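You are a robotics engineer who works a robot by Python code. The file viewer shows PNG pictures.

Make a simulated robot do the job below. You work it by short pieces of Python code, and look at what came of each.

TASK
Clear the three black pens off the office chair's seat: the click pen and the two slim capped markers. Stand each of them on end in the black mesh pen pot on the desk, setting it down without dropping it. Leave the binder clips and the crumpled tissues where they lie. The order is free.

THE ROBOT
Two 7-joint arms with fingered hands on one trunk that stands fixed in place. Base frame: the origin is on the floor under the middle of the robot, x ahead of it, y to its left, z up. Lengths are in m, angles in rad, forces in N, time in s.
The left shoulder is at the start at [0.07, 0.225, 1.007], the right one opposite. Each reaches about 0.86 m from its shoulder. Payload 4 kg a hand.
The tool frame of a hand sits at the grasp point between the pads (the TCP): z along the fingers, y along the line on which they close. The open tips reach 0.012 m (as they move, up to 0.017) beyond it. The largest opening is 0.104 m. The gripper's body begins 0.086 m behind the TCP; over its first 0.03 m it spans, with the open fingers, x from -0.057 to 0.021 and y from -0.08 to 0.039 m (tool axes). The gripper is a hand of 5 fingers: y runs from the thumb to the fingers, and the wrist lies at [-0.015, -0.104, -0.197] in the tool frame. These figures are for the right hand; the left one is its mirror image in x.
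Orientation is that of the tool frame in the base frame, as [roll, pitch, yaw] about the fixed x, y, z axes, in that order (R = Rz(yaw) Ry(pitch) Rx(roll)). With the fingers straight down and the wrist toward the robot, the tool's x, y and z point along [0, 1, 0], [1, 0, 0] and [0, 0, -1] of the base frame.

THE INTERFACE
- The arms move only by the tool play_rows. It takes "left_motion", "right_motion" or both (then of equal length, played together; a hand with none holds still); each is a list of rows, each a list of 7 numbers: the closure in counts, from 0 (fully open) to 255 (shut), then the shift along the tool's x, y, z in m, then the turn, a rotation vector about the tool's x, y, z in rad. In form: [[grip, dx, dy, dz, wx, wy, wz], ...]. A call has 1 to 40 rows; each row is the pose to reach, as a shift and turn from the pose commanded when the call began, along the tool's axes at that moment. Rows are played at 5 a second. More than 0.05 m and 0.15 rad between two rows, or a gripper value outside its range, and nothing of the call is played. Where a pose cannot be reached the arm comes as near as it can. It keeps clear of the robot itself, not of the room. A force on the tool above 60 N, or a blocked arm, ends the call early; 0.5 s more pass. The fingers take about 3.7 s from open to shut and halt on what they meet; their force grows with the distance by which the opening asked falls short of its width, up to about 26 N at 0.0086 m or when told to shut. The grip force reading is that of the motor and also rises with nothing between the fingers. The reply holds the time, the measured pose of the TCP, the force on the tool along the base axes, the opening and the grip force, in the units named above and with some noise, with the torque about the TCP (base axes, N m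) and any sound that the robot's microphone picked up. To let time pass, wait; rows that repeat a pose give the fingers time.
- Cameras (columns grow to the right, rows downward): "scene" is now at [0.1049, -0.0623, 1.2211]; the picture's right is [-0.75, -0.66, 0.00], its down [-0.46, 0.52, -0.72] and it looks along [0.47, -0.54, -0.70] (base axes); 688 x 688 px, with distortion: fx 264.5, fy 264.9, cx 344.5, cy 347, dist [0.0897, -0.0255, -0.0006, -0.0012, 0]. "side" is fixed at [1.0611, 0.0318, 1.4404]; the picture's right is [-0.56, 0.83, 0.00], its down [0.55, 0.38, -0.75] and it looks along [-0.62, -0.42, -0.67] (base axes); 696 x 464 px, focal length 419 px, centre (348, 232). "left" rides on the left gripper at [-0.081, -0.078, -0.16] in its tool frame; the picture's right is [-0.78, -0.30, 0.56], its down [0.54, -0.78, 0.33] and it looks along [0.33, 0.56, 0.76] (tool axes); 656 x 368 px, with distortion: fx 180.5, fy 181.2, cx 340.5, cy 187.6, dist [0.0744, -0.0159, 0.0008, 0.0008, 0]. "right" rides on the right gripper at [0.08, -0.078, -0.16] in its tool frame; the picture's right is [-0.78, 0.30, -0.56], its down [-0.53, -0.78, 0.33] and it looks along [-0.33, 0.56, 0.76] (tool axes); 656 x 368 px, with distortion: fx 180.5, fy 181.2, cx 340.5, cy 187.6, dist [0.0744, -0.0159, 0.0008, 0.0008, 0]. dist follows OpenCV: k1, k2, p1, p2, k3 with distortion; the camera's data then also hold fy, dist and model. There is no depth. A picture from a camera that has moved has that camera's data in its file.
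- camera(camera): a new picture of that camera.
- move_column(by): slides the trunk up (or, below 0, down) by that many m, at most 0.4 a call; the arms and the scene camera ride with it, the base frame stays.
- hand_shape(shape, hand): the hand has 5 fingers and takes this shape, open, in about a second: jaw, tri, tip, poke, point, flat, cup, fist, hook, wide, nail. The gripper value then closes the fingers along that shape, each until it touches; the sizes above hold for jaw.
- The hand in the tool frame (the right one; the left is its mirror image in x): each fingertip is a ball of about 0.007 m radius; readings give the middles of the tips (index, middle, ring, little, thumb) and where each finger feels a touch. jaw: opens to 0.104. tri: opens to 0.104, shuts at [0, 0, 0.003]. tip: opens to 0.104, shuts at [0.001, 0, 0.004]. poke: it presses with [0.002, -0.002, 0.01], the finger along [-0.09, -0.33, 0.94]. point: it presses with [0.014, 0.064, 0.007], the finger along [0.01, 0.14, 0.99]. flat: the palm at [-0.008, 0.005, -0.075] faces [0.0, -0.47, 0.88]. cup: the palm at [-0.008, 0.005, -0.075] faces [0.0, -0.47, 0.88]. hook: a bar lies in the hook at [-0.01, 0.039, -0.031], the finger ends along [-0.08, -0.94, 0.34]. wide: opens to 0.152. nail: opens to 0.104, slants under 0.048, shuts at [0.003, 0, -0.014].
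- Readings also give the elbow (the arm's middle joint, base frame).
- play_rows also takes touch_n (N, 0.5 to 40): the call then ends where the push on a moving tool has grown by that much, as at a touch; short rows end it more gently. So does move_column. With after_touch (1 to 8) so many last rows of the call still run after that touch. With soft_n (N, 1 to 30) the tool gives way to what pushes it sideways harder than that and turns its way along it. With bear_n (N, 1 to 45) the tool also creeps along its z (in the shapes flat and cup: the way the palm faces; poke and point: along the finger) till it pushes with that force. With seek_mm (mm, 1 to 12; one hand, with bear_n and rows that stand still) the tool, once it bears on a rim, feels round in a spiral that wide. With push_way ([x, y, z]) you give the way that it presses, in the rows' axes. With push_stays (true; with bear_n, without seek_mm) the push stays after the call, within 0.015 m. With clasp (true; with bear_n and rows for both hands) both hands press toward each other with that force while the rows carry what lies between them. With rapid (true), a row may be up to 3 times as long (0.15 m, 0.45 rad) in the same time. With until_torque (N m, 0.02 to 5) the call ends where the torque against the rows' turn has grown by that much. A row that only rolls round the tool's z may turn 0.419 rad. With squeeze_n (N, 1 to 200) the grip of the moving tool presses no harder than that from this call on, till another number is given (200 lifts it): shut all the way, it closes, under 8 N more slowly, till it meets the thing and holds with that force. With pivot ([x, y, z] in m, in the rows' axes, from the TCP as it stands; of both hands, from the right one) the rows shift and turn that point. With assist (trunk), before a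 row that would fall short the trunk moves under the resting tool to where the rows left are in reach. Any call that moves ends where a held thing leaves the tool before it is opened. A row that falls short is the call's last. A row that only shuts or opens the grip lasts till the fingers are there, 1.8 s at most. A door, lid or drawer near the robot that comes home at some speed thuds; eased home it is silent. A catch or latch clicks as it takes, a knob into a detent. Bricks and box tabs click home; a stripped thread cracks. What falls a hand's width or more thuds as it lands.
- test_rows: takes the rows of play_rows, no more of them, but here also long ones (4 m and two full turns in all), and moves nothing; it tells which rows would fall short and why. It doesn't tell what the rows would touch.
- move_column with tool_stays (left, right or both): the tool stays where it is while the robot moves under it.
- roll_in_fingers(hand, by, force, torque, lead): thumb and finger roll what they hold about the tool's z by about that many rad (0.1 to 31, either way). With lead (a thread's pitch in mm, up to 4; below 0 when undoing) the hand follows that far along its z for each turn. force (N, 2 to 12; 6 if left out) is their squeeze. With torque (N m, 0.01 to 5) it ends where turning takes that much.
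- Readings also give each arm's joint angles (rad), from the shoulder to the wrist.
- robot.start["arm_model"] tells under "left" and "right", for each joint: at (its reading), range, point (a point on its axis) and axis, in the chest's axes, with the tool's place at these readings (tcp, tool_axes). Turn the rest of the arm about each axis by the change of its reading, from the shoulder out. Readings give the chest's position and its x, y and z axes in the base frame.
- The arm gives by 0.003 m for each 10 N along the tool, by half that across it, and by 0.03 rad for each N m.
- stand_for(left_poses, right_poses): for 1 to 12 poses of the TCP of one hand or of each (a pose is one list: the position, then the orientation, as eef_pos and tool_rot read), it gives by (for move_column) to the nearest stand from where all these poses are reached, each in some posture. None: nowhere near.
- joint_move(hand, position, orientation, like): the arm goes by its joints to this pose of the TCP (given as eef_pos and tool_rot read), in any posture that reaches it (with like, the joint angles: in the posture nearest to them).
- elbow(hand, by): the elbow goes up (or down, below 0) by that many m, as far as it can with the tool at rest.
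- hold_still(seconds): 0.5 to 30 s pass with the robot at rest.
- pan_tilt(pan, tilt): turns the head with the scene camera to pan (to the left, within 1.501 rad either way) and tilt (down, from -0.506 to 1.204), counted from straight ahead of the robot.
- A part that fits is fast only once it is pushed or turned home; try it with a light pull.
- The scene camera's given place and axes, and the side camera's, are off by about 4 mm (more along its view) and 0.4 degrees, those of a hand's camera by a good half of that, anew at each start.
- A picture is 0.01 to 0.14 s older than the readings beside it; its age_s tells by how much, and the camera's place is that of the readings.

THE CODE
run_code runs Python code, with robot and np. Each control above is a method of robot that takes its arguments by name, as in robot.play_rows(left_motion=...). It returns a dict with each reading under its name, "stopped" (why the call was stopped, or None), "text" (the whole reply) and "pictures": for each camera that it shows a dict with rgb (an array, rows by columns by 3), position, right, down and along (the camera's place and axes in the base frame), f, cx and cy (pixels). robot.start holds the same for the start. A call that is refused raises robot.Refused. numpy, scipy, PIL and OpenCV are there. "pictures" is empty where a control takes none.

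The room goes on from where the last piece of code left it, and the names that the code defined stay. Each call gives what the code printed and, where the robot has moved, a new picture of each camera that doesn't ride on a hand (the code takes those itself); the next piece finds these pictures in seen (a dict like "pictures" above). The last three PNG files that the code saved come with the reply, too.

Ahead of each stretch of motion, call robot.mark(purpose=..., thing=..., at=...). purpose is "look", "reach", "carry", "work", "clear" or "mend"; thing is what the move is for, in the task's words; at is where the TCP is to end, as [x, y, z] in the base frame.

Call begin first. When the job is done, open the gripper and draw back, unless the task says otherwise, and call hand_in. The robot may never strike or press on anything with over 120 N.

Request:
begin()

```text
The code runs in /workdir/runs/start0.
time_s: 0.0
left_eef_pos: [0.4386, -0.0457, 1.1179]
left_tool_rot: [-3.14, 0.001, 1.572]
left_wrist_force: [0.1, -0.4, 0.7]
left_moment: [0.0, 0.02, -0.03]
left_opening: 0.1036
left_grasp_force: 0.0
left_shape: jaw
left_fingertips: [[-0.0064, 0.0581, 0.0028], [0.0113, 0.0588, 0.0035], [0.0276, 0.0601, 0.0002], [0.043, 0.0569, -0.0182], [0.0007, -0.0599, 0.0022]]
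left_joint angles: [2.19, 0.164, -1.269, 1.578, 1.546, -1.868, 1.408]
left_elbow: [0.3316, 0.2592, 1.2033]
right_eef_pos: [0.2703, -0.3888, 1.111]
right_tool_rot: [3.141, 0.0, 1.571]
right_wrist_force: [0.5, -0.9, 0.3]
right_moment: [0.01, 0.03, 0.01]
right_opening: 0.1036
right_grasp_force: 0.1
right_shape: jaw
right_fingertips: [[0.0058, 0.0578, 0.0038], [-0.0112, 0.0586, 0.0033], [-0.0276, 0.0592, 0.0002], [-0.0424, 0.0569, -0.0184], [-0.0003, -0.0588, 0.0016]]
right_joint angles: [0.949, 1.981, 0.059, 2.059, 2.1, -1.703, 0.473]
right_elbow: [-0.0268, -0.5279, 1.1004]
trunk travel left (down, up): [-0.502, 0.438]
chest position: [-0.0004, -0.0001, 1.0076]
chest axes: [[1.0, -0.0002, -0.0001], [0.0002, 1.0, 0.0002], [0.0001, -0.0002, 1.0]]
head pan, tilt: [-0.846, 0.773]
at 0 s; pictures: scene, side
```

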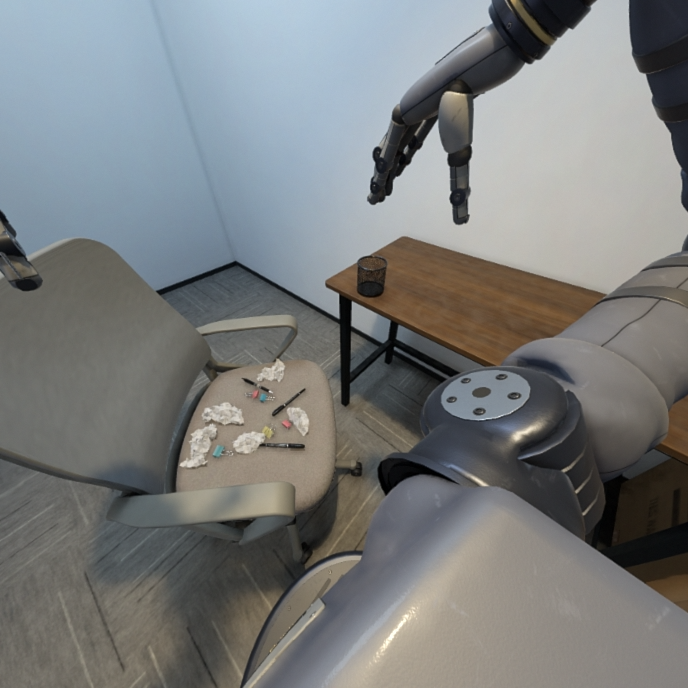

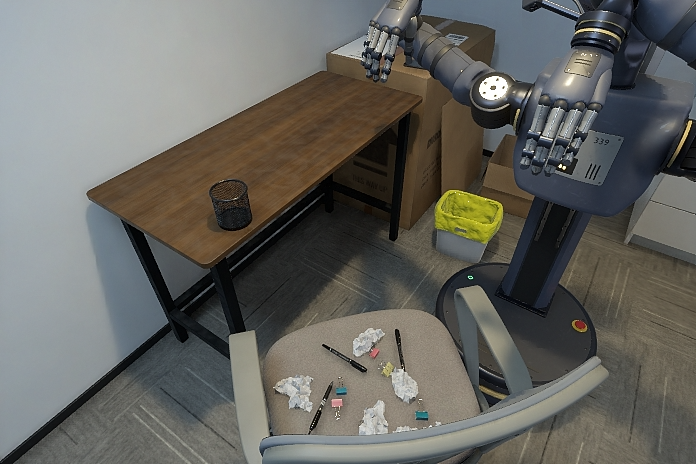

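```python
import cv2, json
from PIL import Image
S=robot.start
print(S.keys())
for k,p in S['pictures'].items():
    print(k,{a:(b if a!='rgb' else b.shape) for a,b in p.items()})
print(S['arm_model'])
def crop(p,box,sc,name):
    im=Image.fromarray(p['rgb']).crop(box)
    im=im.resize((im.width*sc,im.height*sc),Image.BICUBIC); im.save(name)
crop(S['pictures']['scene'],(170,340,350,490),6,'a.png')
crop(S['pictures']['side'],(260,300,470,450),5,'b.png')
```

```text
dict_keys(['stopped', 'text', 'time_s', 'left_eef_pos', 'left_tool_rot', 'left_wrist_force', 'left_moment', 'left_opening', 'left_grasp_force', 'left_shape', 'left_fingertips', 'left_joint angles', 'left_elbow', 'right_eef_pos', 'right_tool_rot', 'right_wrist_force', 'right_moment', 'right_opening', 'right_grasp_force', 'right_shape', 'right_fingertips', 'right_joint angles', 'right_elbow', 'trunk travel left (down, up)', 'chest position', 'chest axes', 'head pan, tilt', 'pictures', 'arm_model'])
scene {'position': array([ 0.1049, -0.0623,  1.2211]), 'right': array([-0.7495, -0.662 ,  0.    ]), 'down': array([-0.4626,  0.5238, -0.7153]), 'along': array([ 0.4736, -0.5361, -0.6988]), 'f': 264.5, 'cx': 344.5, 'cy': 347.0, 'fy': 264.9, 'dist': array([ 0.0897, -0.0255, -0.0006, -0.0012,  0.    ]), 'model': 'radial', 'age_s': 0.035, 'rgb': (688, 688, 3)}
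right {'position': array([ 0.1929, -0.3085,  1.2711]), 'right': array([ 0.297 , -0.7759,  0.5566]), 'down': array([-0.777 , -0.5353, -0.3315]), 'along': array([ 0.5551, -0.334 , -0.7618]), 'f': 180.5, 'cx': 340.5, 'cy': 187.6, 'fy': 181.2, 'dist': array([ 0.0744, -0.0159,  0.0008,  0.0008,  0.    ]), 'model': 'radial', 'age_s': 0.045, 'rgb': (368, 656, 3)}
left {'position': array([ 0.3617, -0.1269,  1.2789]), 'right': array([-0.2951, -0.7772, -0.5558]), 'down': array([-0.7778,  0.5332, -0.3325]), 'along': array([ 0.5548,  0.3341, -0.762 ]), 'f': 180.5, 'cx': 340.5, 'cy': 187.6, 'fy': 181.2, 'dist': array([ 0.0744, -0.0159,  0.0008,  0.0008,  0.    ]), 'model': 'radial', 'age_s': 0.033, 'rgb': (368, 656, 3)}
side {'position': array([1.0611, 0.0318, 1.4404]), 'right': array([-0.5638,  0.8259,  0.    ]), 'down': array([ 0.5501,  0.3755, -0.7459]), 'along': array([-0.6161, -0.4206, -0.666 ]), 'f': 419.4, 'cx': 348.0, 'cy': 232.0, 'age_s': 0.037, 'rgb': (464, 696, 3)}
{'left': {'at': [2.18986, 0.16354, -1.26955, 1.5776, 1.54566, -1.8675, 1.40813], 'range': [[-1.15192, 2.96706], [-0.40143, 2.56563], [-2.56563, 2.56563], [0.03491, 2.51327], [-2.86234, 2.86234], [-2.00713, 2.00713], [-3.00197, 3.00197]], 'point': [[0.0699, 0.1552, 0.0], [0.0699, 0.2252, 0.0], [0.1494, 0.2413, 0.0567], [0.3341, 0.2601, 0.1956], [0.3451, 0.1697, 0.2397], [0.3344, -0.0292, 0.3089], [0.3674, -0.0292, 0.2649]], 'axis': [[0.0, -1.0, 0.0002], [-0.5804, 0.0001, 0.8143], [-0.8035, -0.1629, -0.5726], [0.5936, -0.2929, -0.7496], [0.0511, 0.9432, -0.3282], [-0.788, -0.1638, -0.5935], [-0.6017, 0.0005, 0.7987]], 'slides': [False, False, False, False, False, False, False], 'tcp': [0.4388, -0.0443, 0.1116], 'tool_axes': [[-0.0013, 1.0, -0.0016], [1.0, 0.0013, -0.0001], [-0.0001, -0.0016, -1.0]]}, 'right': {'at':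 [0.94946, 1.9806, 0.05986, 2.05949, 2.09963, -1.70257, 0.47316], 'range': [[-1.15192, 2.96706], [-0.40143, 2.56563], [-2.56563, 2.56563], [0.03491, 2.51327], [-2.86234, 2.86234], [-2.00713, 2.00713], [-3.00197, 3.00197]], 'point': [[0.0699, -0.1548, 0.0001], [0.0699, -0.2248, 0.0001], [0.0378, -0.3156, 0.0231], [-0.0263, -0.527, 0.0936], [0.0351, -0.4982, 0.1687], [0.167, -0.4029, 0.3027], [0.2001, -0.403, 0.2588]], 'axis': [[0.0, -1.0, 0.0002], [-0.582, -0.0001, -0.8132], [-0.3241, -0.9171, 0.2321], [-0.7793, 0.3979, 0.4842], [0.6257, 0.4517, 0.636], [0.3635, -0.8902, 0.2745], [0.6019, -0.0005, -0.7985]], 'slides': [False, False, False, False, False, False, False], 'tcp': [0.2714, -0.388, 0.1055], 'tool_axes': [[0.0004, 1.0, -0.0003], [1.0, -0.0004, 0.0002], [0.0002, -0.0003, -1.0]]}}
at 0 s; pictures: a.png, b.png
```

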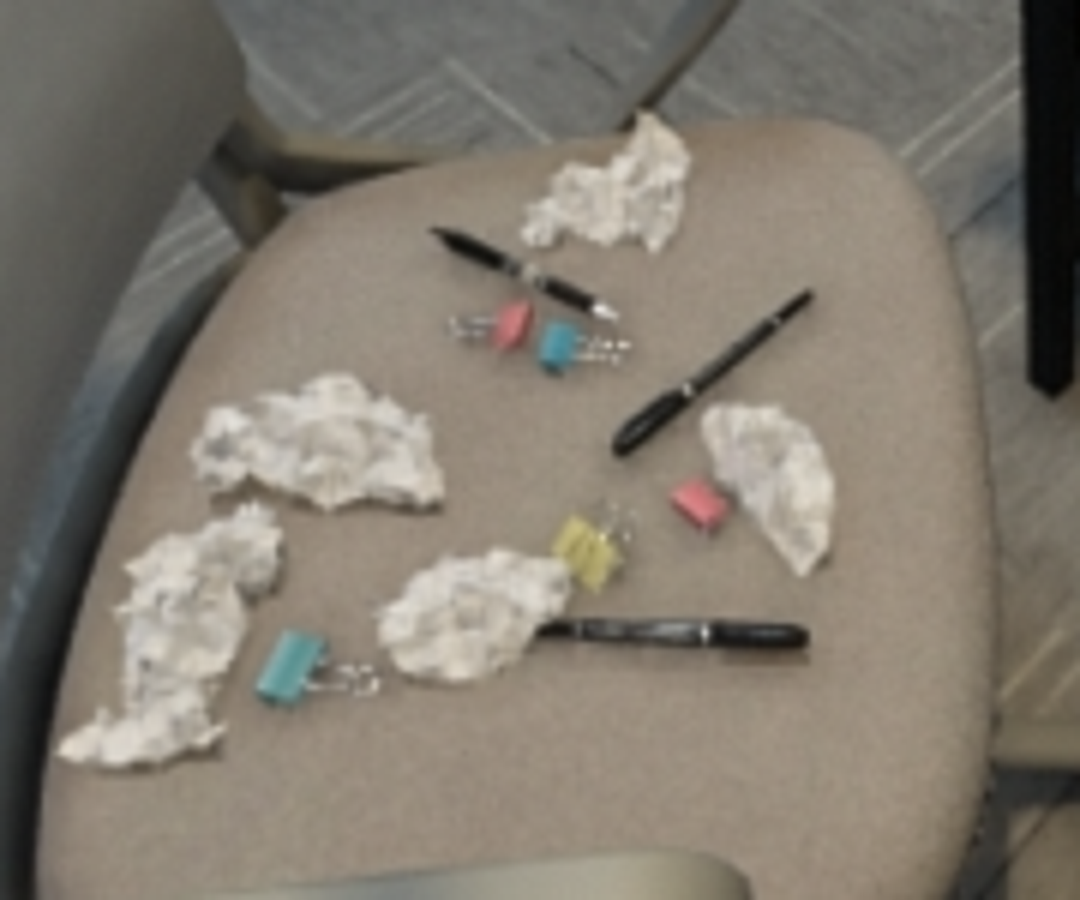

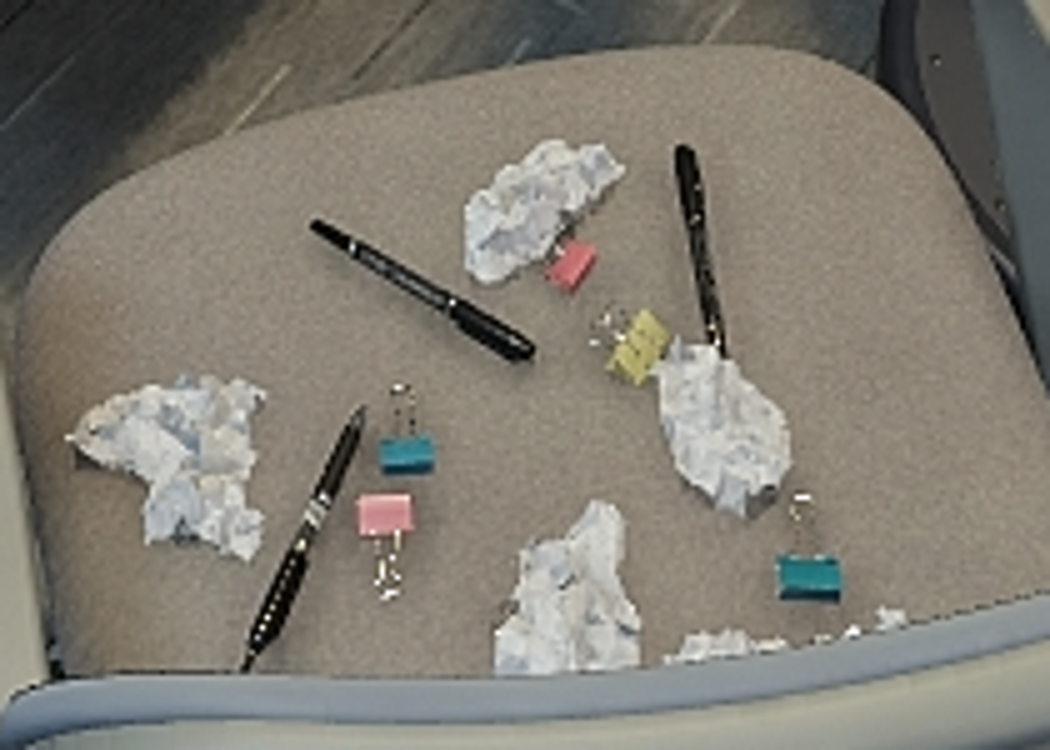

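```python
def ray(p,u,v):
    K=np.array([[p['f'],0,p['cx']],[0,p.get('fy',p['f']),p['cy']],[0,0,1.]])
    d=np.array(p.get('dist',np.zeros(5)),float)
    xy=cv2.undistortPointsIter(np.array([[[u,v]]],float),K,d,None,None,(3,100,1e-9))[0,0]
    r=xy[0]*p['right']+xy[1]*p['down']+p['along']
    return np.array(p['position']),r/np.linalg.norm(r)
def proj(p,X):
    X=np.atleast_2d(X)-p['position']
    c=np.stack([X@p['right'],X@p['down'],X@p['along']],1)
    K=np.array([[p['f'],0,p['cx']],[0,p.get('fy',p['f']),p['cy']],[0,0,1.]])
    return cv2.projectPoints(c,np.zeros(3),np.zeros(3),K,np.array(p.get('dist',np.zeros(5)),float))[0][:,0]
def tri(*rs):
    A=np.zeros((3,3));b=np.zeros(3)
    for o,d in rs:
        M=np.eye(3)-np.outer(d,d);A+=M;b+=M@o
    X=np.linalg.solve(A,b)
    return X,[round(float(np.linalg.norm(np.cross(X-o,d))),4) for o,d in rs]
def onz(p,u,v,z):
    o,d=ray(p,u,v);return o+d*(z-o[2])/d[2]
np.set_printoptions(precision=4,suppress=True)
sc0=S['pictures']['scene'];sd0=S['pictures']['side']
def A(u,v):return ray(sc0,170+(u+.5)/6-.5,340+(v+.5)/6-.5)
def B(u,v):return ray(sd0,260+(u+.5)/5-.5,300+(v+.5)/5-.5)
pts={'m1 cap':((616,450),(534,354)),'m1 tail':((812,292),(311,223)),'m1 ring':((689,390),(450,306)),
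'm2 cap':((809,636),(683,146)),'m2 ring2':((578,629),(713,325)),
'click tip':((618,318),(364,406)),'click end':((432,231),(244,668)),'click ring':((530,273),(316,516)),
'pink':((513,325),(385,512)),'blue':((557,345),(406,453)),'red':((699,503),(572,265)),'yellow':((587,552),(638,347)),'teal':((291,667),(808,577))}
for k,(a,b) in pts.items(): print(k,*tri(A(*a),B(*b)))
crop(sc0,(340,240,410,310),12,'a.png')
crop(sd0,(195,165,270,240),12,'b.png')
Image.fromarray(np.vstack([S['pictures']['left']['rgb'],S['pictures']['right']['rgb']])).resize((1312,1472)).save('c.png')
```

```text
m1 cap [ 0.5762 -0.2478  0.4785] [0.0048, 0.0048]
m1 tail [ 0.5769 -0.3865  0.4755] [0.0035, 0.0035]
m1 ring [ 0.5771 -0.2973  0.4774] [0.0039, 0.0039]
m2 cap [ 0.4251 -0.2468  0.479 ] [0.0043, 0.0043]
m2 ring2 [ 0.5117 -0.179   0.4787] [0.0026, 0.0026]
click tip [ 0.6459 -0.3021  0.4754] [0.0039, 0.0039]
click end [ 0.7791 -0.2711  0.4753] [0.0026, 0.0026]
click ring [ 0.7059 -0.287   0.4799] [0.0043, 0.0043]
pink [ 0.685  -0.2611  0.4771] [0.0034, 0.0034]
blue [ 0.6553 -0.2693  0.4774] [0.003, 0.003]
red [ 0.521  -0.2583  0.4763] [0.0037, 0.0037]
yellow [ 0.5423 -0.2055  0.476 ] [0.0032, 0.0032]
teal [ 0.5996 -0.0814  0.4758] [0.0037, 0.0037]
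at 0 s; pictures: a.png, b.png, c.png
```

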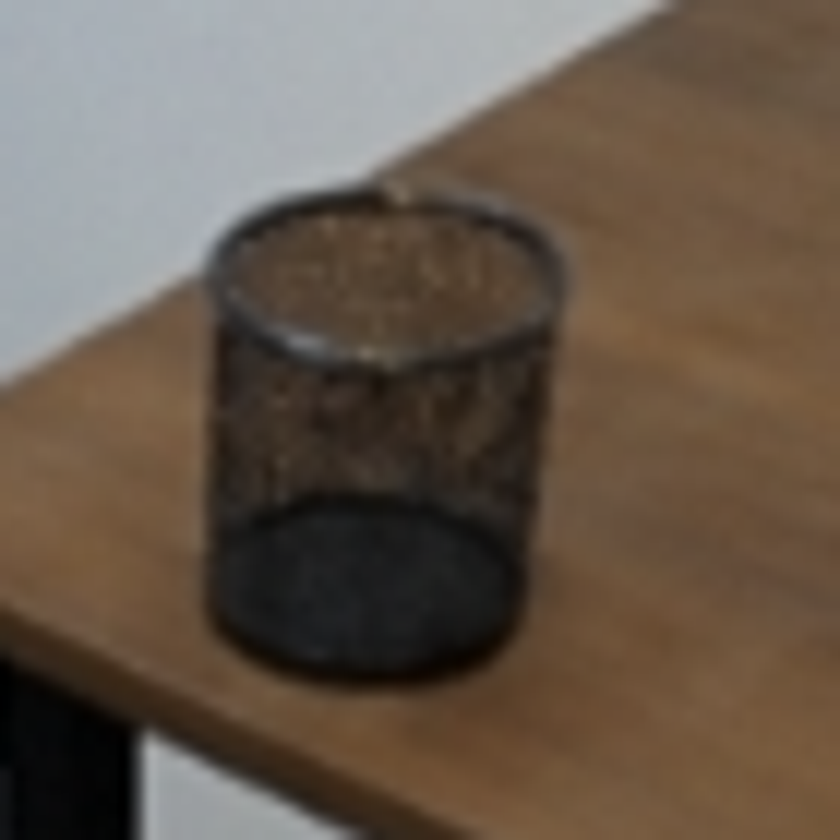

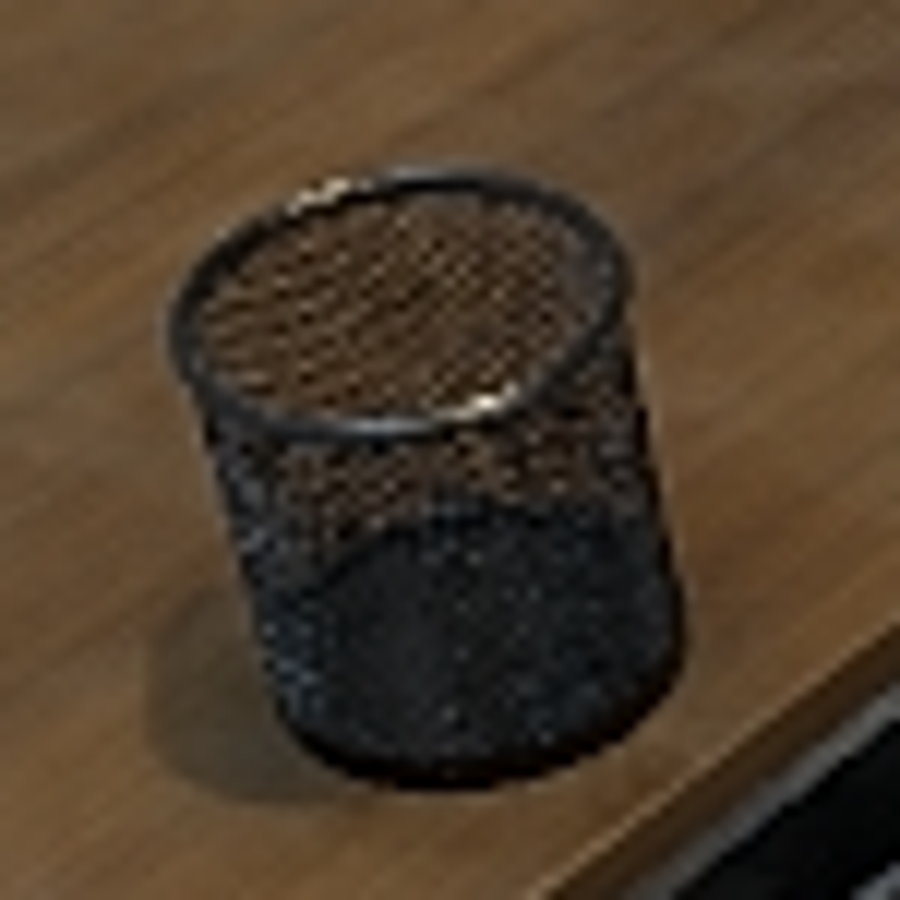

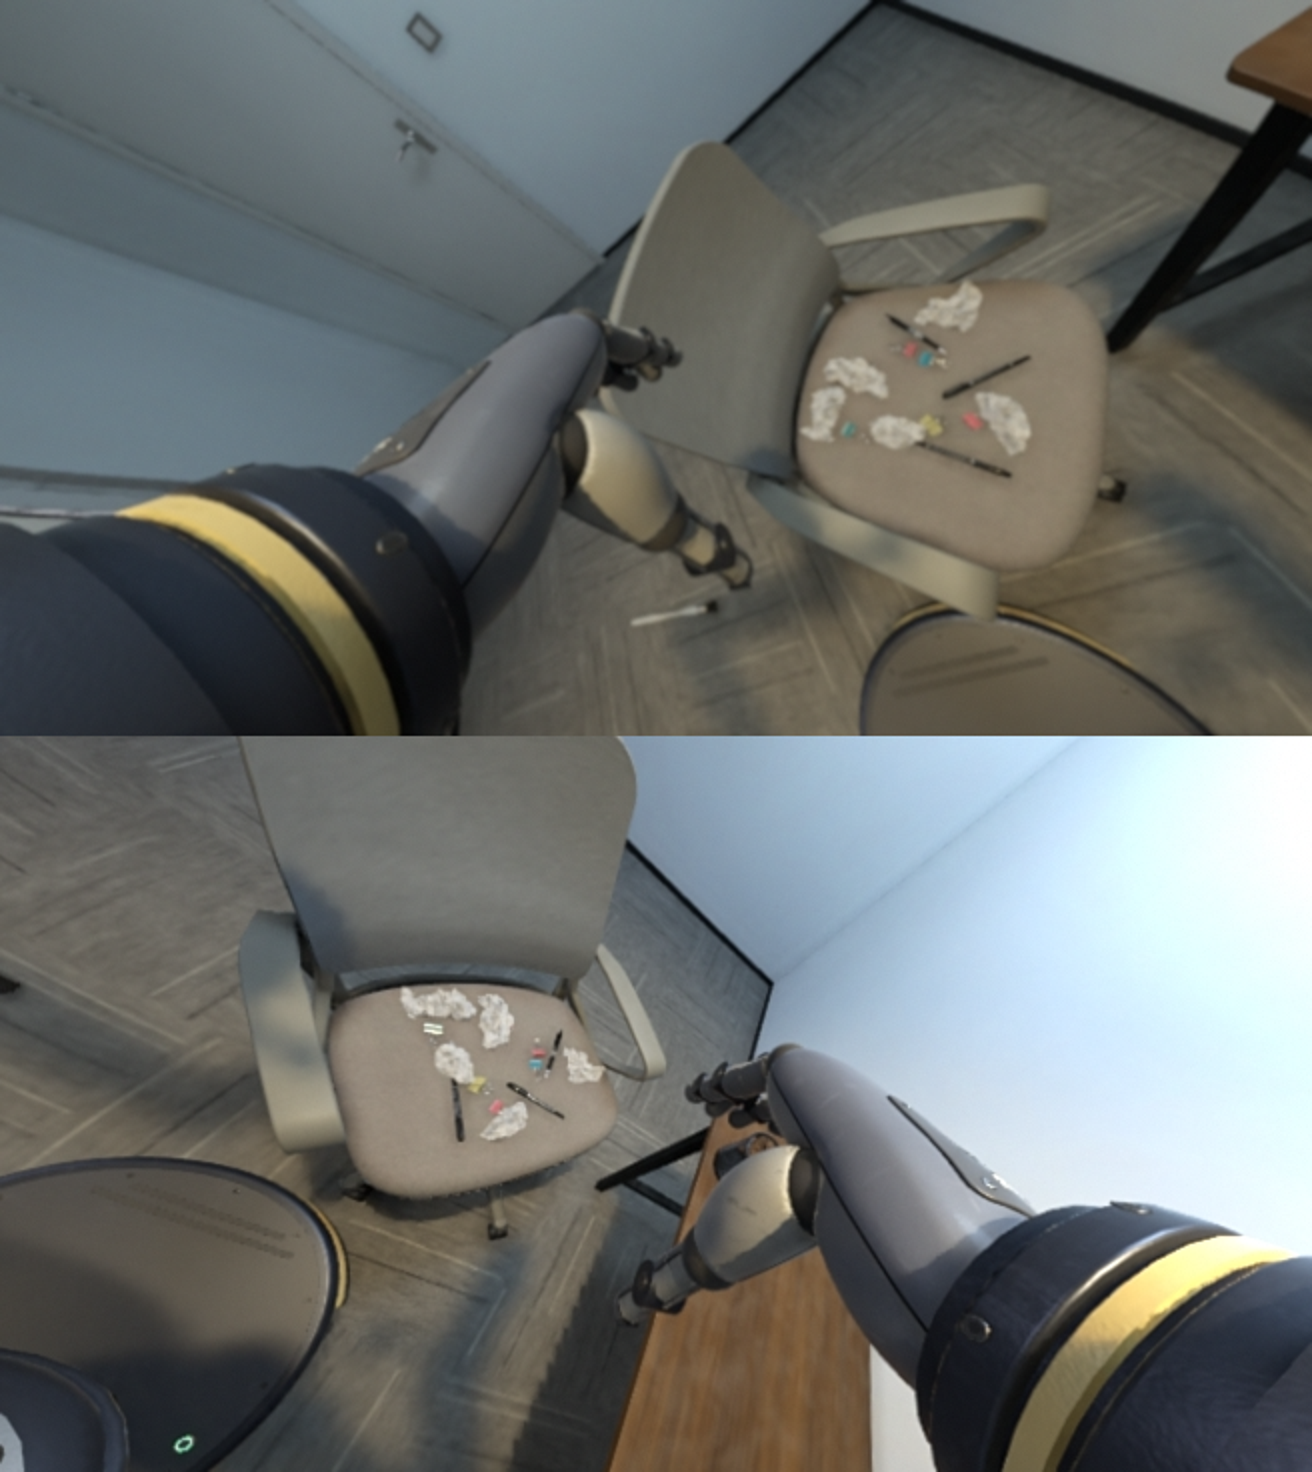

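```python
l0=S['pictures']['left'];r0=S['pictures']['right']
def cr(p,x0,y0,s): return lambda u,v: ray(p,x0+(u+.5)/s-.5,y0+(v+.5)/s-.5)
A2=cr(sc0,340,240,12);B2=cr(sd0,195,165,12)
L=cr(l0,0,0,2);Rr=lambda u,v:cr(r0,0,0,2)(u,v-736)
print('rim',*tri(A2(388,278),B2(402,303)))
print('base',*tri(A2(367,590),B2(478,650)))
rim,_=tri(A2(388,278),B2(402,303))
for f,q in ((A2,[(212,275),(563,275),(388,195),(388,358)]),(B2,[(178,345),(625,265),(430,178),(370,428)])):
    for u,v in q:
        o,d=f(u,v);X=o+d*(rim[2]-o[2])/d[2];print(X,np.linalg.norm(X-rim))
print('desk corner',*tri(ray(sc0,326,283),ray(sd0,208,264),L(1230,68)))
print('far desk corner',*tri(ray(sc0,403,237),ray(sd0,87,192)))
print('near arm front',*tri(ray(sc0,293,484),ray(sd0,457,289),L(995,570)))
print('near arm front o',*tri(ray(sc0,293,513),ray(sd0,479,286),L(993,615)))
print('far arm front',*tri(ray(sc0,295,317),ray(sd0,230,335),L(1043,186)))
print('far arm front i',*tri(ray(sc0,293,325),ray(sd0,254,331),L(1040,212)))
print('back top far',*tri(ray(sc0,82,239),L(708,142)))
print('back top near',*tri(ray(sd0,603,368),L(603,405)))
print('m2 cap',*tri(A(809,636),B(683,146),L(1012,474),Rr(461,1140)))
print('m1 cap',*tri(A(616,450),B(534,354),L(944,396),Rr(508,1084)))
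print('m1 tail',*tri(A(812,292),B(311,223),L(1030,357),Rr(564,1117)))
def topview(p,z,x0=0.25,x1=0.95,y0=-0.6,y1=0.1,res=0.0007,grid=0.05):
    xs=np.arange(x1,x0,-res);ys=np.arange(y1,y0,-res)
    Y,X=np.meshgrid(ys,xs)
    P=np.stack([X.ravel(),Y.ravel(),np.full(X.size,z)],1)
    uv=proj(p,P).reshape(len(xs),len(ys),2).astype(np.float32)
    im=cv2.remap(p['rgb'],uv[...,0],uv[...,1],cv2.INTER_CUBIC)
    im=im.copy()
    for x in np.arange(np.ceil(x0/grid)*grid,x1,grid):
        r=int(round((x1-x)/res))
        ov=im.copy();cv2.line(ov,(0,r),(im.shape[1],r),(255,255,0),1);im=cv2.addWeighted(ov,.3,im,.7,0);cv2.putText(im,'%.2f'%x,(2,r-2),0,.45,(255,255,0),1)
    for y in np.arange(np.ceil(y0/grid)*grid,y1,grid):
        c=int(round((y1-y)/res))
        ov=im.copy();cv2.line(ov,(c,0),(c,im.shape[0]),(255,255,0),1);im=cv2.addWeighted(ov,.3,im,.7,0);cv2.putText(im,'%.2f'%y,(c+2,12),0,.45,(255,255,0),1)
    return im
Image.fromarray(topview(sc0,0.477)).save('a.png')
Image.fromarray(topview(sd0,0.477)).save('b.png')
```

```text
rim [ 0.5404 -0.678   0.8395] [0.0023, 0.0023]
base [ 0.541  -0.6797  0.7485] [0.0033, 0.0033]
[ 0.5765 -0.6544  0.8395] 0.04316147015799957
[ 0.5099 -0.7122  0.8395] 0.04581584651456303
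[ 0.5695 -0.7181  0.8395] 0.049518666217459435
[ 0.5176 -0.6502  0.8395] 0.0359609819857982
[ 0.5775 -0.7011  0.8395] 0.04369756075604551
[ 0.5074 -0.6467  0.8395] 0.04552764165830062
[ 0.5078 -0.7024  0.8395] 0.04068542763343667
[ 0.575  -0.6491  0.8395] 0.04513456412471418
desk corner [ 0.6834 -0.6219  0.7376] [0.004, 0.0036, 0.0028]
far desk corner [ 0.6885 -1.1062  0.7442] [0.0012, 0.0012]
near arm front [ 0.3225 -0.141   0.6163] [0.0044, 0.0064, 0.002]
near arm front o [ 0.2823 -0.1049  0.6164] [0.0072, 0.0131, 0.006]
far arm front [ 0.749  -0.5145  0.6209] [0.0048, 0.0043, 0.0008]
far arm front i [ 0.7114 -0.4766  0.6271] [0.0039, 0.0077, 0.0043]
back top far [ 0.9067 -0.1457  0.9655] [0.0114, 0.0114]
back top near [0.6372 0.1427 0.9478] [0.0006, 0.0006]
m2 cap [ 0.4222 -0.2476  0.4772] [0.0053, 0.0047, 0.0028, 0.0035]
m1 cap [ 0.5733 -0.2499  0.4749] [0.006, 0.0059, 0.0033, 0.0034]
m1 tail [ 0.5733 -0.3867  0.4726] [0.0063, 0.0034, 0.0039, 0.0027]
at 0 s; pictures: a.png, b.png
```

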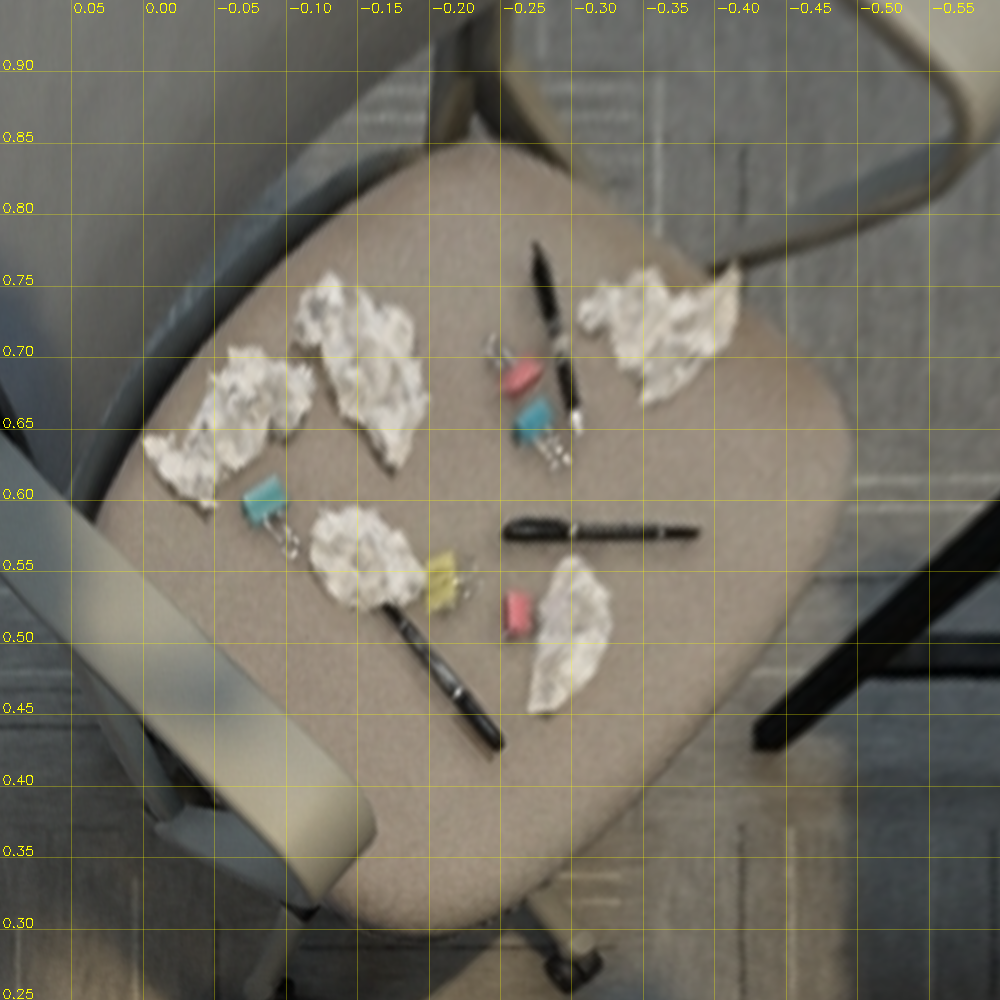

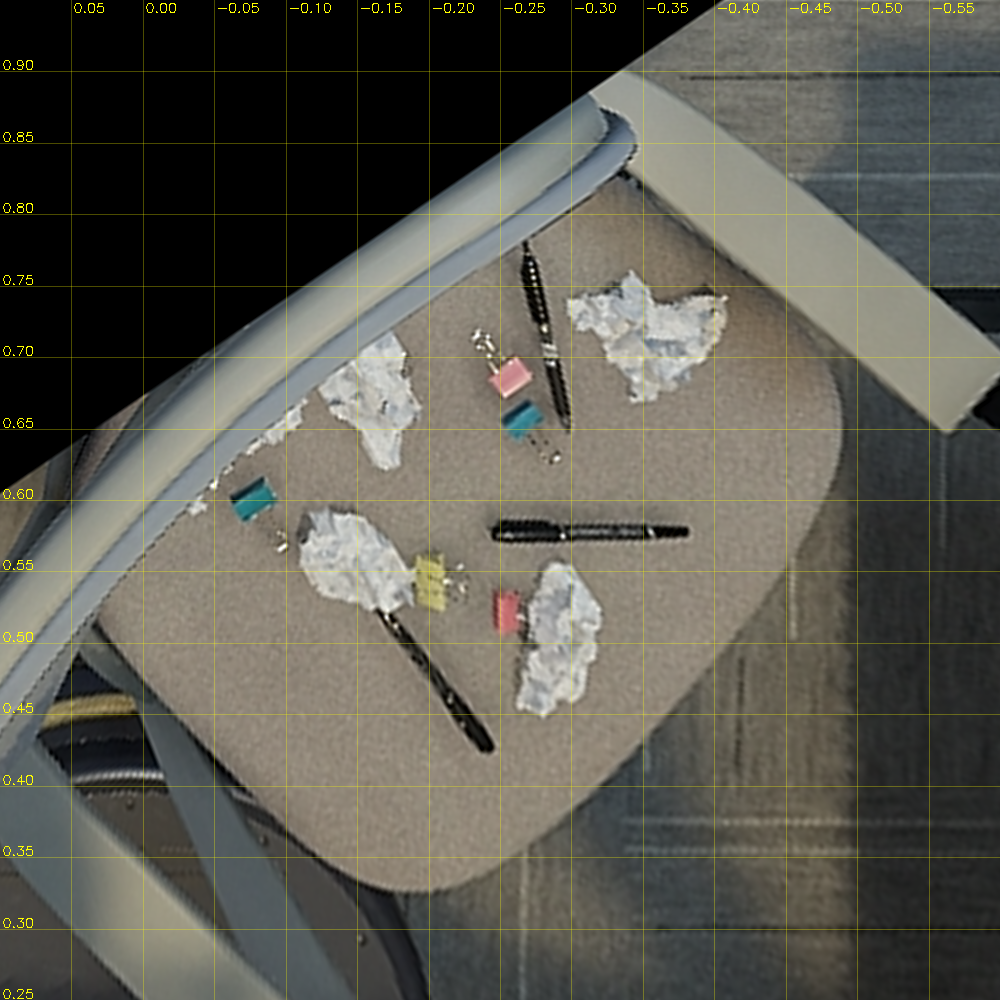

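```python
from scipy.spatial.transform import Rotation as Rot, Slerp
from scipy.optimize import least_squares
AM=S['arm_model']['right']
q0=np.array(AM['at']);PT=np.array(AM['point']);AX=np.array(AM['axis']);RG=np.array(AM['range'])
def fk(q,chest=np.array([0,0,1.0076])):
    R=np.eye(3);t=np.zeros(3);P=[]
    for i in range(7):
        P.append(R@PT[i]+t)
        Ri=Rot.from_rotvec(AX[i]/np.linalg.norm(AX[i])*(q[i]-q0[i])).as_matrix()
        t=R@(PT[i]-Ri@PT[i])+t;R=R@Ri
    return R@np.array(AM['tcp'])+t+chest,R@np.array(AM['tool_axes']).T,np.array(P)+chest
def ik(p,R,qs,chest=np.array([0,0,1.0076])):
    def f(q):
        a,b,_=fk(q,chest)
        return np.r_[(a-p),0.3*Rot.from_matrix(b@R.T).as_rotvec(),0.002*(q-qs)]
    r=least_squares(f,np.clip(qs,RG[:,0]+1e-3,RG[:,1]-1e-3),bounds=(RG[:,0],RG[:,1]))
    return r.x,np.linalg.norm(r.fun[:6])
def Rdown(xdir):
    x=np.array([xdir[0],xdir[1],0.]);x/=np.linalg.norm(x);z=np.array([0,0,-1.]);return np.stack([x,np.cross(z,x),z],1)
def Rplace(head,tilt):
    h=np.array([np.cos(head),np.sin(head),0]);Z=np.array([0,0,1.])
    z=h*np.cos(tilt)-Z*np.sin(tilt);x=-Z*np.cos(tilt)-h*np.sin(tilt)
    return np.stack([x,np.cross(z,x),z],1)
def pose(r): return np.array(r['right_eef_pos']),Rot.from_euler('xyz',r['right_tool_rot']).as_matrix()
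def simpath(ps,q,chest=np.array([0,0,1.0076]),n=8):
    for (pa,Ra),(pb,Rb) in zip(ps[:-1],ps[1:]):
        sl=Slerp([0,1],Rot.from_matrix([Ra,Rb]));w=0
        for s in np.linspace(0,1,n+1)[1:]:
            q,e=ik(np.array(pa)*(1-s)+np.array(pb)*s,sl(s).as_matrix(),q,chest);w=max(w,e)
        P=fk(q,chest)[2]
        print(np.round(pb,3),'q',np.round(q,2),'err %.4f'%w,'elb',np.round(P[3],2),'wr',np.round(P[5],2))
    return q
p0,R0=pose(S)
G1=((0.575,-0.365,0.475),Rdown((0,1)));G2=((0.44,-0.235,0.475),Rdown((0.787,0.616)));G3=((0.672,-0.296,0.475),Rdown((0.974,0.227)))
up=lambda G,h:(np.array(G[0])+[0,0,h],G[1])
for hd in (-60,-90,-110):
    PL=((0.54,-0.69,0.86),Rplace(np.radians(hd),np.radians(12)))
    print(hd)
    q=simpath([(p0,R0),G1,up(G1,.15),up(PL,.13),PL,up(PL,.05),up(G2,.2),G2,up(G2,.2),up(PL,.13),PL],q0)
    q=simpath([PL,up(G3,.2),G3,up(G3,.2),up(PL,.13),PL],q,np.array([0,0,0.9]))
c=robot.camera(camera='right');print(c.keys());print(c['text'])
```

```text
-60
[ 0.575 -0.365  0.475] q [ 0.65  0.86 -1.19  1.23  0.64 -0.5   0.73] err 0.0000 elb [ 0.22 -0.46  0.83] wr [ 0.47 -0.38  0.67]
[ 0.575 -0.365  0.625] q [ 0.81  1.09 -1.13  1.63  0.81 -0.81  0.71] err 0.0000 elb [ 0.2  -0.51  0.9 ] wr [ 0.47 -0.38  0.82]
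[ 0.54 -0.69  0.99] q [ 1.    1.73 -0.97  1.69  0.57 -0.42 -0.32] err 0.0000 elb [ 0.05 -0.55  1.04] wr [ 0.35 -0.58  1.05]
[ 0.54 -0.69  0.86] q [ 1.14  1.66 -1.46  1.66 -0.34 -0.4   0.57] err 0.0000 elb [ 0.06 -0.56  1.01] wr [ 0.35 -0.58  0.92]
[ 0.54 -0.69  0.91] q [ 1.1   1.7  -1.29  1.69  0.01 -0.37  0.22] err 0.0000 elb [ 0.05 -0.55  1.02] wr [ 0.35 -0.58  0.97]
[ 0.44  -0.235  0.675] q [ 0.81  0.81 -1.2   2.19  0.46 -2.01  1.99] err 0.0000 elb [ 0.25 -0.45  0.85] wr [ 0.36 -0.16  0.87]
[ 0.44  -0.235  0.475] q [ 0.59  0.67 -1.39  1.71  0.16 -1.56  2.12] err 0.0000 elb [ 0.22 -0.42  0.78] wr [ 0.36 -0.16  0.67]
[ 0.44  -0.235  0.675] q [ 0.81  0.81 -1.2   2.19  0.46 -2.01  1.99] err 0.0000 elb [ 0.25 -0.45  0.85] wr [ 0.36 -0.16  0.87]
[ 0.54 -0.69  0.99] q [ 1.1   1.72 -1.06  1.69  0.59 -0.43 -0.36] err 0.0000 elb [ 0.05 -0.55  1.03] wr [ 0.35 -0.58  1.05]
[ 0.54 -0.69  0.86] q [ 1.22  1.66 -1.53  1.66 -0.32 -0.4   0.55] err 0.0000 elb [ 0.06 -0.56  1.01] wr [ 0.35 -0.58  0.92]
[ 0.672 -0.296  0.675] q [ 1.23  0.41 -0.97  1.11  0.41 -1.95  1.68] err 0.0000 elb [ 0.37 -0.34  0.81] wr [ 0.63 -0.2   0.87]
[ 0.672 -0.296  0.475] q [ 1.01  0.28 -1.05  0.77  0.32 -1.53  1.8 ] err 0.0000 elb [ 0.35 -0.3   0.74] wr [ 0.63 -0.2   0.67]
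[ 0.672 -0.296  0.675] q [ 1.23  0.41 -0.97  1.11  0.41 -1.95  1.68] err 0.0000 elb [ 0.37 -0.34  0.81] wr [ 0.63 -0.2   0.87]
[ 0.54 -0.69  0.99] q [ 1.6   1.6  -1.15  1.59  0.99 -0.73 -0.92] err 0.0000 elb [ 0.08 -0.56  0.91] wr [ 0.35 -0.58  1.05]
[ 0.54 -0.69  0.86] q [ 1.5   1.71 -1.46  1.7   0.51 -0.43 -0.35] err 0.0000 elb [ 0.05 -0.55  0.9 ] wr [ 0.35 -0.58  0.92]
-90
[ 0.575 -0.365  0.475] q [ 0.65  0.86 -1.19  1.23  0.64 -0.5   0.73] err 0.0000 elb [ 0.22 -0.46  0.83] wr [ 0.47 -0.38  0.67]
[ 0.575 -0.365  0.625] q [ 0.81  1.09 -1.13  1.63  0.81 -0.81  0.71] err 0.0000 elb [ 0.2  -0.51  0.9 ] wr [ 0.47 -0.38  0.82]
[ 0.54 -0.69  0.99] q [ 1.24  1.43 -1.08  1.67  0.22 -1.18 -0.12] err 0.0000 elb [ 0.13 -0.55  1.  ] wr [ 0.44 -0.5   1.05]
[ 0.54 -0.69  0.86] q [ 1.02  1.41 -1.22  1.64 -0.   -1.12  0.26] err 0.0000 elb [ 0.13 -0.55  0.98] wr [ 0.44 -0.5   0.92]
[ 0.54 -0.69  0.91] q [ 1.1   1.43 -1.17  1.67  0.09 -1.13  0.12] err 0.0000 elb [ 0.13 -0.55  0.99] wr [ 0.44 -0.5   0.97]
[ 0.44  -0.235  0.675] q [ 0.83  0.81 -1.21  2.19  0.47 -2.    2.  ] err 0.0000 elb [ 0.25 -0.45  0.85] wr [ 0.36 -0.16  0.87]
[ 0.44  -0.235  0.475] q [ 0.6   0.67 -1.41  1.71  0.17 -1.56  2.12] err 0.0000 elb [ 0.23 -0.42  0.79] wr [ 0.36 -0.16  0.67]
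[ 0.44  -0.235  0.675] q [ 0.83  0.81 -1.22  2.19  0.47 -2.    2.  ] err 0.0000 elb [ 0.25 -0.45  0.85] wr [ 0.36 -0.16  0.87]
[ 0.54 -0.69  0.99] q [ 1.48  1.44 -1.36  1.67  0.24 -1.17 -0.08] err 0.0000 elb [ 0.13 -0.55  1.01] wr [ 0.44 -0.5   1.05]
[ 0.54 -0.69  0.86] q [ 1.27  1.42 -1.51  1.64  0.01 -1.12  0.3 ] err 0.0000 elb [ 0.14 -0.55  0.99] wr [ 0.44 -0.5   0.92]
[ 0.672 -0.296  0.675] q [ 1.21  0.4  -0.93  1.11  0.37 -1.96  1.65] err 0.0000 elb [ 0.37 -0.34  0.8 ] wr [ 0.63 -0.2   0.87]
[ 0.672 -0.296  0.475] q [ 0.99  0.27 -1.01  0.77  0.28 -1.54  1.79] err 0.0000 elb [ 0.35 -0.3   0.73] wr [ 0.63 -0.2   0.67]
[ 0.672 -0.296  0.675] q [ 1.21  0.4  -0.93  1.11  0.37 -1.96  1.65] err 0.0000 elb [ 0.37 -0.34  0.8 ] wr [ 0.63 -0.2   0.87]
[ 0.54 -0.69  0.99] q [ 1.75  1.36 -1.33  1.57  0.38 -1.25 -0.38] err 0.0000 elb [ 0.15 -0.54  0.92] wr [ 0.44 -0.5   1.05]
[ 0.54 -0.69  0.86] q [ 1.53  1.45 -1.48  1.68  0.21 -1.16 -0.01] err 0.0000 elb [ 0.13 -0.55  0.9 ] wr [ 0.44 -0.5   0.92]
-110
[ 0.575 -0.365  0.475] q [ 0.65  0.86 -1.19  1.23  0.64 -0.5   0.73] err 0.0000 elb [ 0.22 -0.46  0.83] wr [ 0.47 -0.38  0.67]
[ 0.575 -0.365  0.625] q [ 0.81  1.09 -1.13  1.63  0.81 -0.81  0.71] err 0.0000 elb [ 0.2  -0.51  0.9 ] wr [ 0.47 -0.38  0.82]
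[ 0.54 -0.69  0.99] q [ 1.41  1.2  -1.23  1.45  0.1  -1.53 -0.06] err 0.0000 elb [ 0.2  -0.53  0.99] wr [ 0.51 -0.48  1.05]
[ 0.54 -0.69  0.86] q [ 1.19  1.19 -1.33  1.42  0.03 -1.46  0.24] err 0.0000 elb [ 0.2  -0.52  0.96] wr [ 0.51 -0.48  0.92]
[ 0.54 -0.69  0.91] q [ 1.27  1.21 -1.29  1.45  0.06 -1.49  0.13] err 0.0000 elb [ 0.2  -0.53  0.97] wr [ 0.51 -0.48  0.97]
[ 0.44  -0.235  0.675] q [ 0.9   0.83 -1.3   2.19  0.51 -1.98  2.06] err 0.0000 elb [ 0.26 -0.45  0.86] wr [ 0.36 -0.16  0.87]
[ 0.44  -0.235  0.475] q [ 0.66  0.68 -1.49  1.71  0.21 -1.55  2.17] err 0.0000 elb [ 0.24 -0.42  0.8 ] wr [ 0.36 -0.16  0.67]
[ 0.44  -0.235  0.675] q [ 0.9   0.83 -1.3   2.19  0.51 -1.98  2.06] err 0.0000 elb [ 0.26 -0.45  0.86] wr [ 0.36 -0.16  0.87]
[ 0.54 -0.69  0.99] q [ 1.73  1.22 -1.67  1.45  0.22 -1.51  0.06] err 0.0000 elb [ 0.2  -0.53  1.03] wr [ 0.51 -0.48  1.05]
[ 0.54 -0.69  0.86] q [ 1.5   1.19 -1.76  1.42  0.16 -1.45  0.37] err 0.0000 elb [ 0.21 -0.52  0.99] wr [ 0.51 -0.48  0.92]
[ 0.672 -0.296  0.675] q [ 1.3   0.44 -1.13  1.11  0.56 -1.92  1.75] err 0.0000 elb [ 0.37 -0.35  0.83] wr [ 0.63 -0.2   0.87]
[ 0.672 -0.296  0.475] q [ 1.06  0.3  -1.21  0.77  0.46 -1.51  1.86] err 0.0000 elb [ 0.35 -0.31  0.75] wr [ 0.63 -0.2   0.67]
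[ 0.672 -0.296  0.675] q [ 1.3   0.44 -1.13  1.11  0.56 -1.92  1.75] err 0.0000 elb [ 0.37 -0.35  0.83] wr [ 0.63 -0.2   0.87]
[ 0.54 -0.69  0.99] q [ 1.93  1.15 -1.63  1.35  0.27 -1.53 -0.18] err 0.0000 elb [ 0.21 -0.52  0.95] wr [ 0.51 -0.48  1.05]
[ 0.54 -0.69  0.86] q [ 1.72  1.22 -1.72  1.46  0.22 -1.5   0.12] err 0.0000 elb [ 0.2  -0.53  0.92] wr [ 0.51 -0.48  0.92]
dict_keys(['stopped', 'text', 'taken', 'pictures'])
taken
at 0 s; pictures: none, as the robot has not moved
```

```python
robot.mark(purpose='reach',thing='slim capped marker (middle of the seat)',at=[0.575,-0.362,0.476])
r=robot.hand_shape(shape='nail',hand='right');print(r['text'])
```

```text
time_s: 0.9
left_eef_pos: [0.4386, -0.0455, 1.118]
left_tool_rot: [-3.14, 0.001, 1.572]
left_wrist_force: [-0.5, 0.9, 0.9]
left_moment: [0.02, 0.0, 0.02]
left_opening: 0.1036
left_grasp_force: 0.2
left_shape: jaw
left_fingertips: [[-0.0064, 0.0581, 0.0028], [0.0113, 0.0588, 0.0035], [0.0276, 0.0601, 0.0002], [0.043, 0.0569, -0.0182], [0.0007, -0.0599, 0.0022]]
left_joint angles: [2.19, 0.164, -1.269, 1.578, 1.546, -1.868, 1.408]
left_elbow: [0.3316, 0.2592, 1.2033]
right_eef_pos: [0.2703, -0.3888, 1.1111]
right_tool_rot: [3.141, 0.0, 1.571]
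right_wrist_force: [0.8, -1.4, 0.2]
right_moment: [0.01, 0.01, 0.01]
right_opening: 0.1031
right_grasp_force: 0.1
right_shape: nail
right_fingertips: [[-0.0004, 0.0584, 0.0031], [-0.0095, -0.003, -0.0423], [-0.0248, -0.0074, -0.0506], [-0.0349, -0.0087, -0.0549], [-0.0003, -0.0588, 0.0016]]
right_joint angles: [0.949, 1.981, 0.059, 2.059, 2.1, -1.703, 0.473]
right_elbow: [-0.0268, -0.5279, 1.1004]
trunk travel left (down, up): [-0.502, 0.438]
chest position: [-0.0004, -0.0001, 1.0076]
chest axes: [[1.0, 0.0001, -0.0001], [-0.0001, 1.0, 0.0002], [0.0001, -0.0002, 1.0]]
head pan, tilt: [-0.846, 0.773]
at 1 s; pictures: scene, side
```

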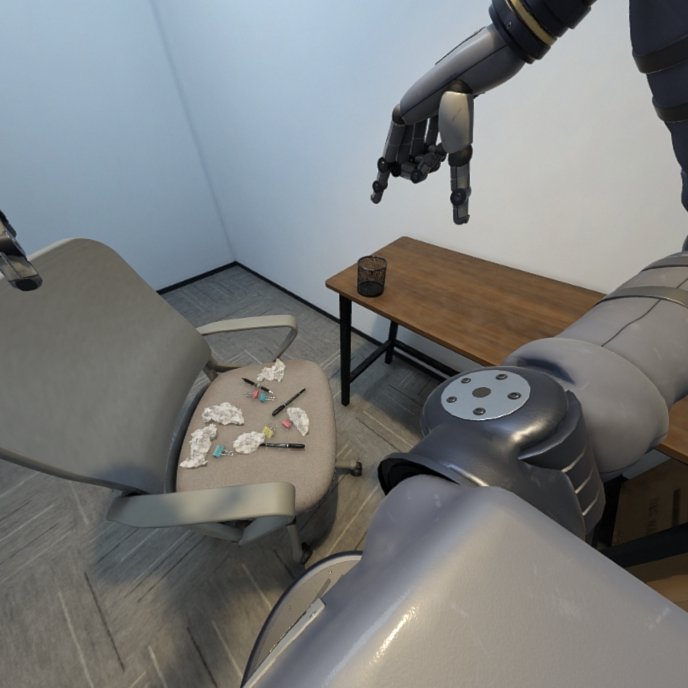

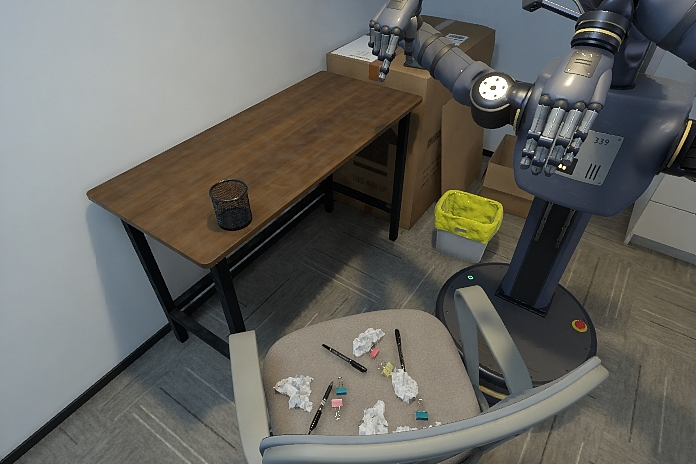

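```python
from scipy.interpolate import CubicSpline, PchipInterpolator
from scipy.spatial.transform import RotationSpline
cur=list(pose(r));grip=0;last=r
def show(r):
    print('stopped:',r['stopped'])
    for l in r['text'].split('\n'):
        if not l.startswith(('left_','chest axes','head','trunk')):print(l)
def plan(wps,g1=None,vmax=0.045,wmax=0.13,nmin=2,gspan=(0,1),start=None):
    st=start or cur
    P=np.array([st[0]]+[np.array(w[0],float) for w in wps]);Rs=Rot.from_matrix([st[1]]+[w[1] for w in wps])
    d=[max(np.linalg.norm(P[i+1]-P[i])/vmax,(Rs[i+1]*Rs[i].inv()).magnitude()/wmax,1e-3) for i in range(len(P)-1)]
    t=np.r_[0,np.cumsum(d)]
    fp=PchipInterpolator(t,P);fr=PchipInterpolator(t,(Rs[0].inv()*Rs).as_rotvec())
    tt=np.linspace(0,t[-1],600);pp=fp(tt);rr=Rot.from_rotvec(fr(tt))
    c=np.r_[0,np.cumsum(np.maximum(np.linalg.norm(np.diff(pp,axis=0),axis=1)/vmax,(rr[1:]*rr[:-1].inv()).magnitude()/wmax)+1e-9)]
    n=nmin
    while True:
        k=np.arange(n)+.5;v=np.minimum(1,np.minimum(k+.3,n-k)/2.6)
        if v.sum()>=c[-1]:break
        n+=1
    s=np.cumsum(v)/v.sum();ts=np.interp(s*c[-1],c,tt)
    g1=grip if g1 is None else g1
    gs=grip+(g1-grip)*np.clip(((np.arange(n)+1)/n-gspan[0])/(gspan[1]-gspan[0]),0,1)
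    return [(fp(a),(Rs[0]*Rot.from_rotvec(fr(a))).as_matrix(),g) for a,g in zip(ts,gs)]
def rows(tr):
    return [[float(round(g))]+list(map(float,cur[1].T@(p-cur[0])))+list(map(float,Rot.from_matrix(cur[1].T@R).as_rotvec())) for p,R,g in tr]
def play(tr,quiet=False,**kw):
    global cur,grip,last
    r=robot.play_rows(right_motion=rows(tr),**kw);last=r
    grip=tr[-1][2]
    if r['stopped'] or 'bear_n' in kw: cur=list(pose(r))
    else: cur=[np.array(tr[-1][0]),tr[-1][1]]
    if not quiet or r['stopped']: show(r)
    print('aim',tr[-1][0],'off',pose(r)[0]-tr[-1][0],'rot off %.3f'%Rot.from_matrix(pose(r)[1].T@tr[-1][1]).magnitude())
    return r
def cam(n): return robot.camera(camera=n)['pictures'][n]
tr=plan([((0.565,-0.363,0.62),Rdown((0,1))),((0.575,-0.362,0.525),Rdown((0,1)))],196,gspan=(0,.85))
print(len(tr),robot.test_rows(right_motion=rows(tr))['text'])
r=play(tr)
h1=cam('right');rh1=r
crop(h1,(0,0,656,368),2,'a.png')
```

```text
18 right hand would fall short: row 15, 16, 17, 18 (row 15: joint 1, 2 at its end (1 is at the shoulder); short by 0.02 m and 0.0 rad; another posture of the arm reaches the last pose; with assist the robot looks for a place from which the rows are in reach)
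right fingertips at the last pose, as now bent (base frame): [[0.634, -0.362, 0.523], [0.572, -0.371, 0.568], [0.569, -0.387, 0.576], [0.567, -0.398, 0.582], [0.517, -0.362, 0.524]]
stopped: None
time_s: 5.0
right_eef_pos: [0.5658, -0.3624, 0.62]
right_tool_rot: [3.141, 0.0, 1.571]
right_wrist_force: [0.0, 1.5, -1.5]
right_moment: [-0.03, 0.0, 0.0]
right_opening: 0.0253
right_grasp_force: 0.1
right_shape: nail
right_fingertips: [[0.0026, 0.0198, -0.0143], [-0.0085, -0.0035, -0.0473], [-0.0252, -0.0065, -0.0555], [-0.0363, -0.0078, -0.0621], [0.0022, -0.0207, -0.0152]]
right_joint angles: [-1.161, 2.557, 0.087, 1.665, -0.148, -0.293, 2.695]
right_elbow: [0.3309, -0.4052, 1.0979]
right hand out of reach, approached as far as the arm can: row 15 (row 15: joint 1, 2 at its end (1 is at the shoulder); short by 0.02 m and 0.0 rad)
right joints allow a turn about the tool's z of: [0.0, 0.0]
chest position: [-0.0004, -0.0002, 1.0073]
aim [ 0.575 -0.362  0.525] off [-0.0092 -0.0004  0.095 ] rot off 0.001
at 5 s; pictures: scene, side, a.png
```

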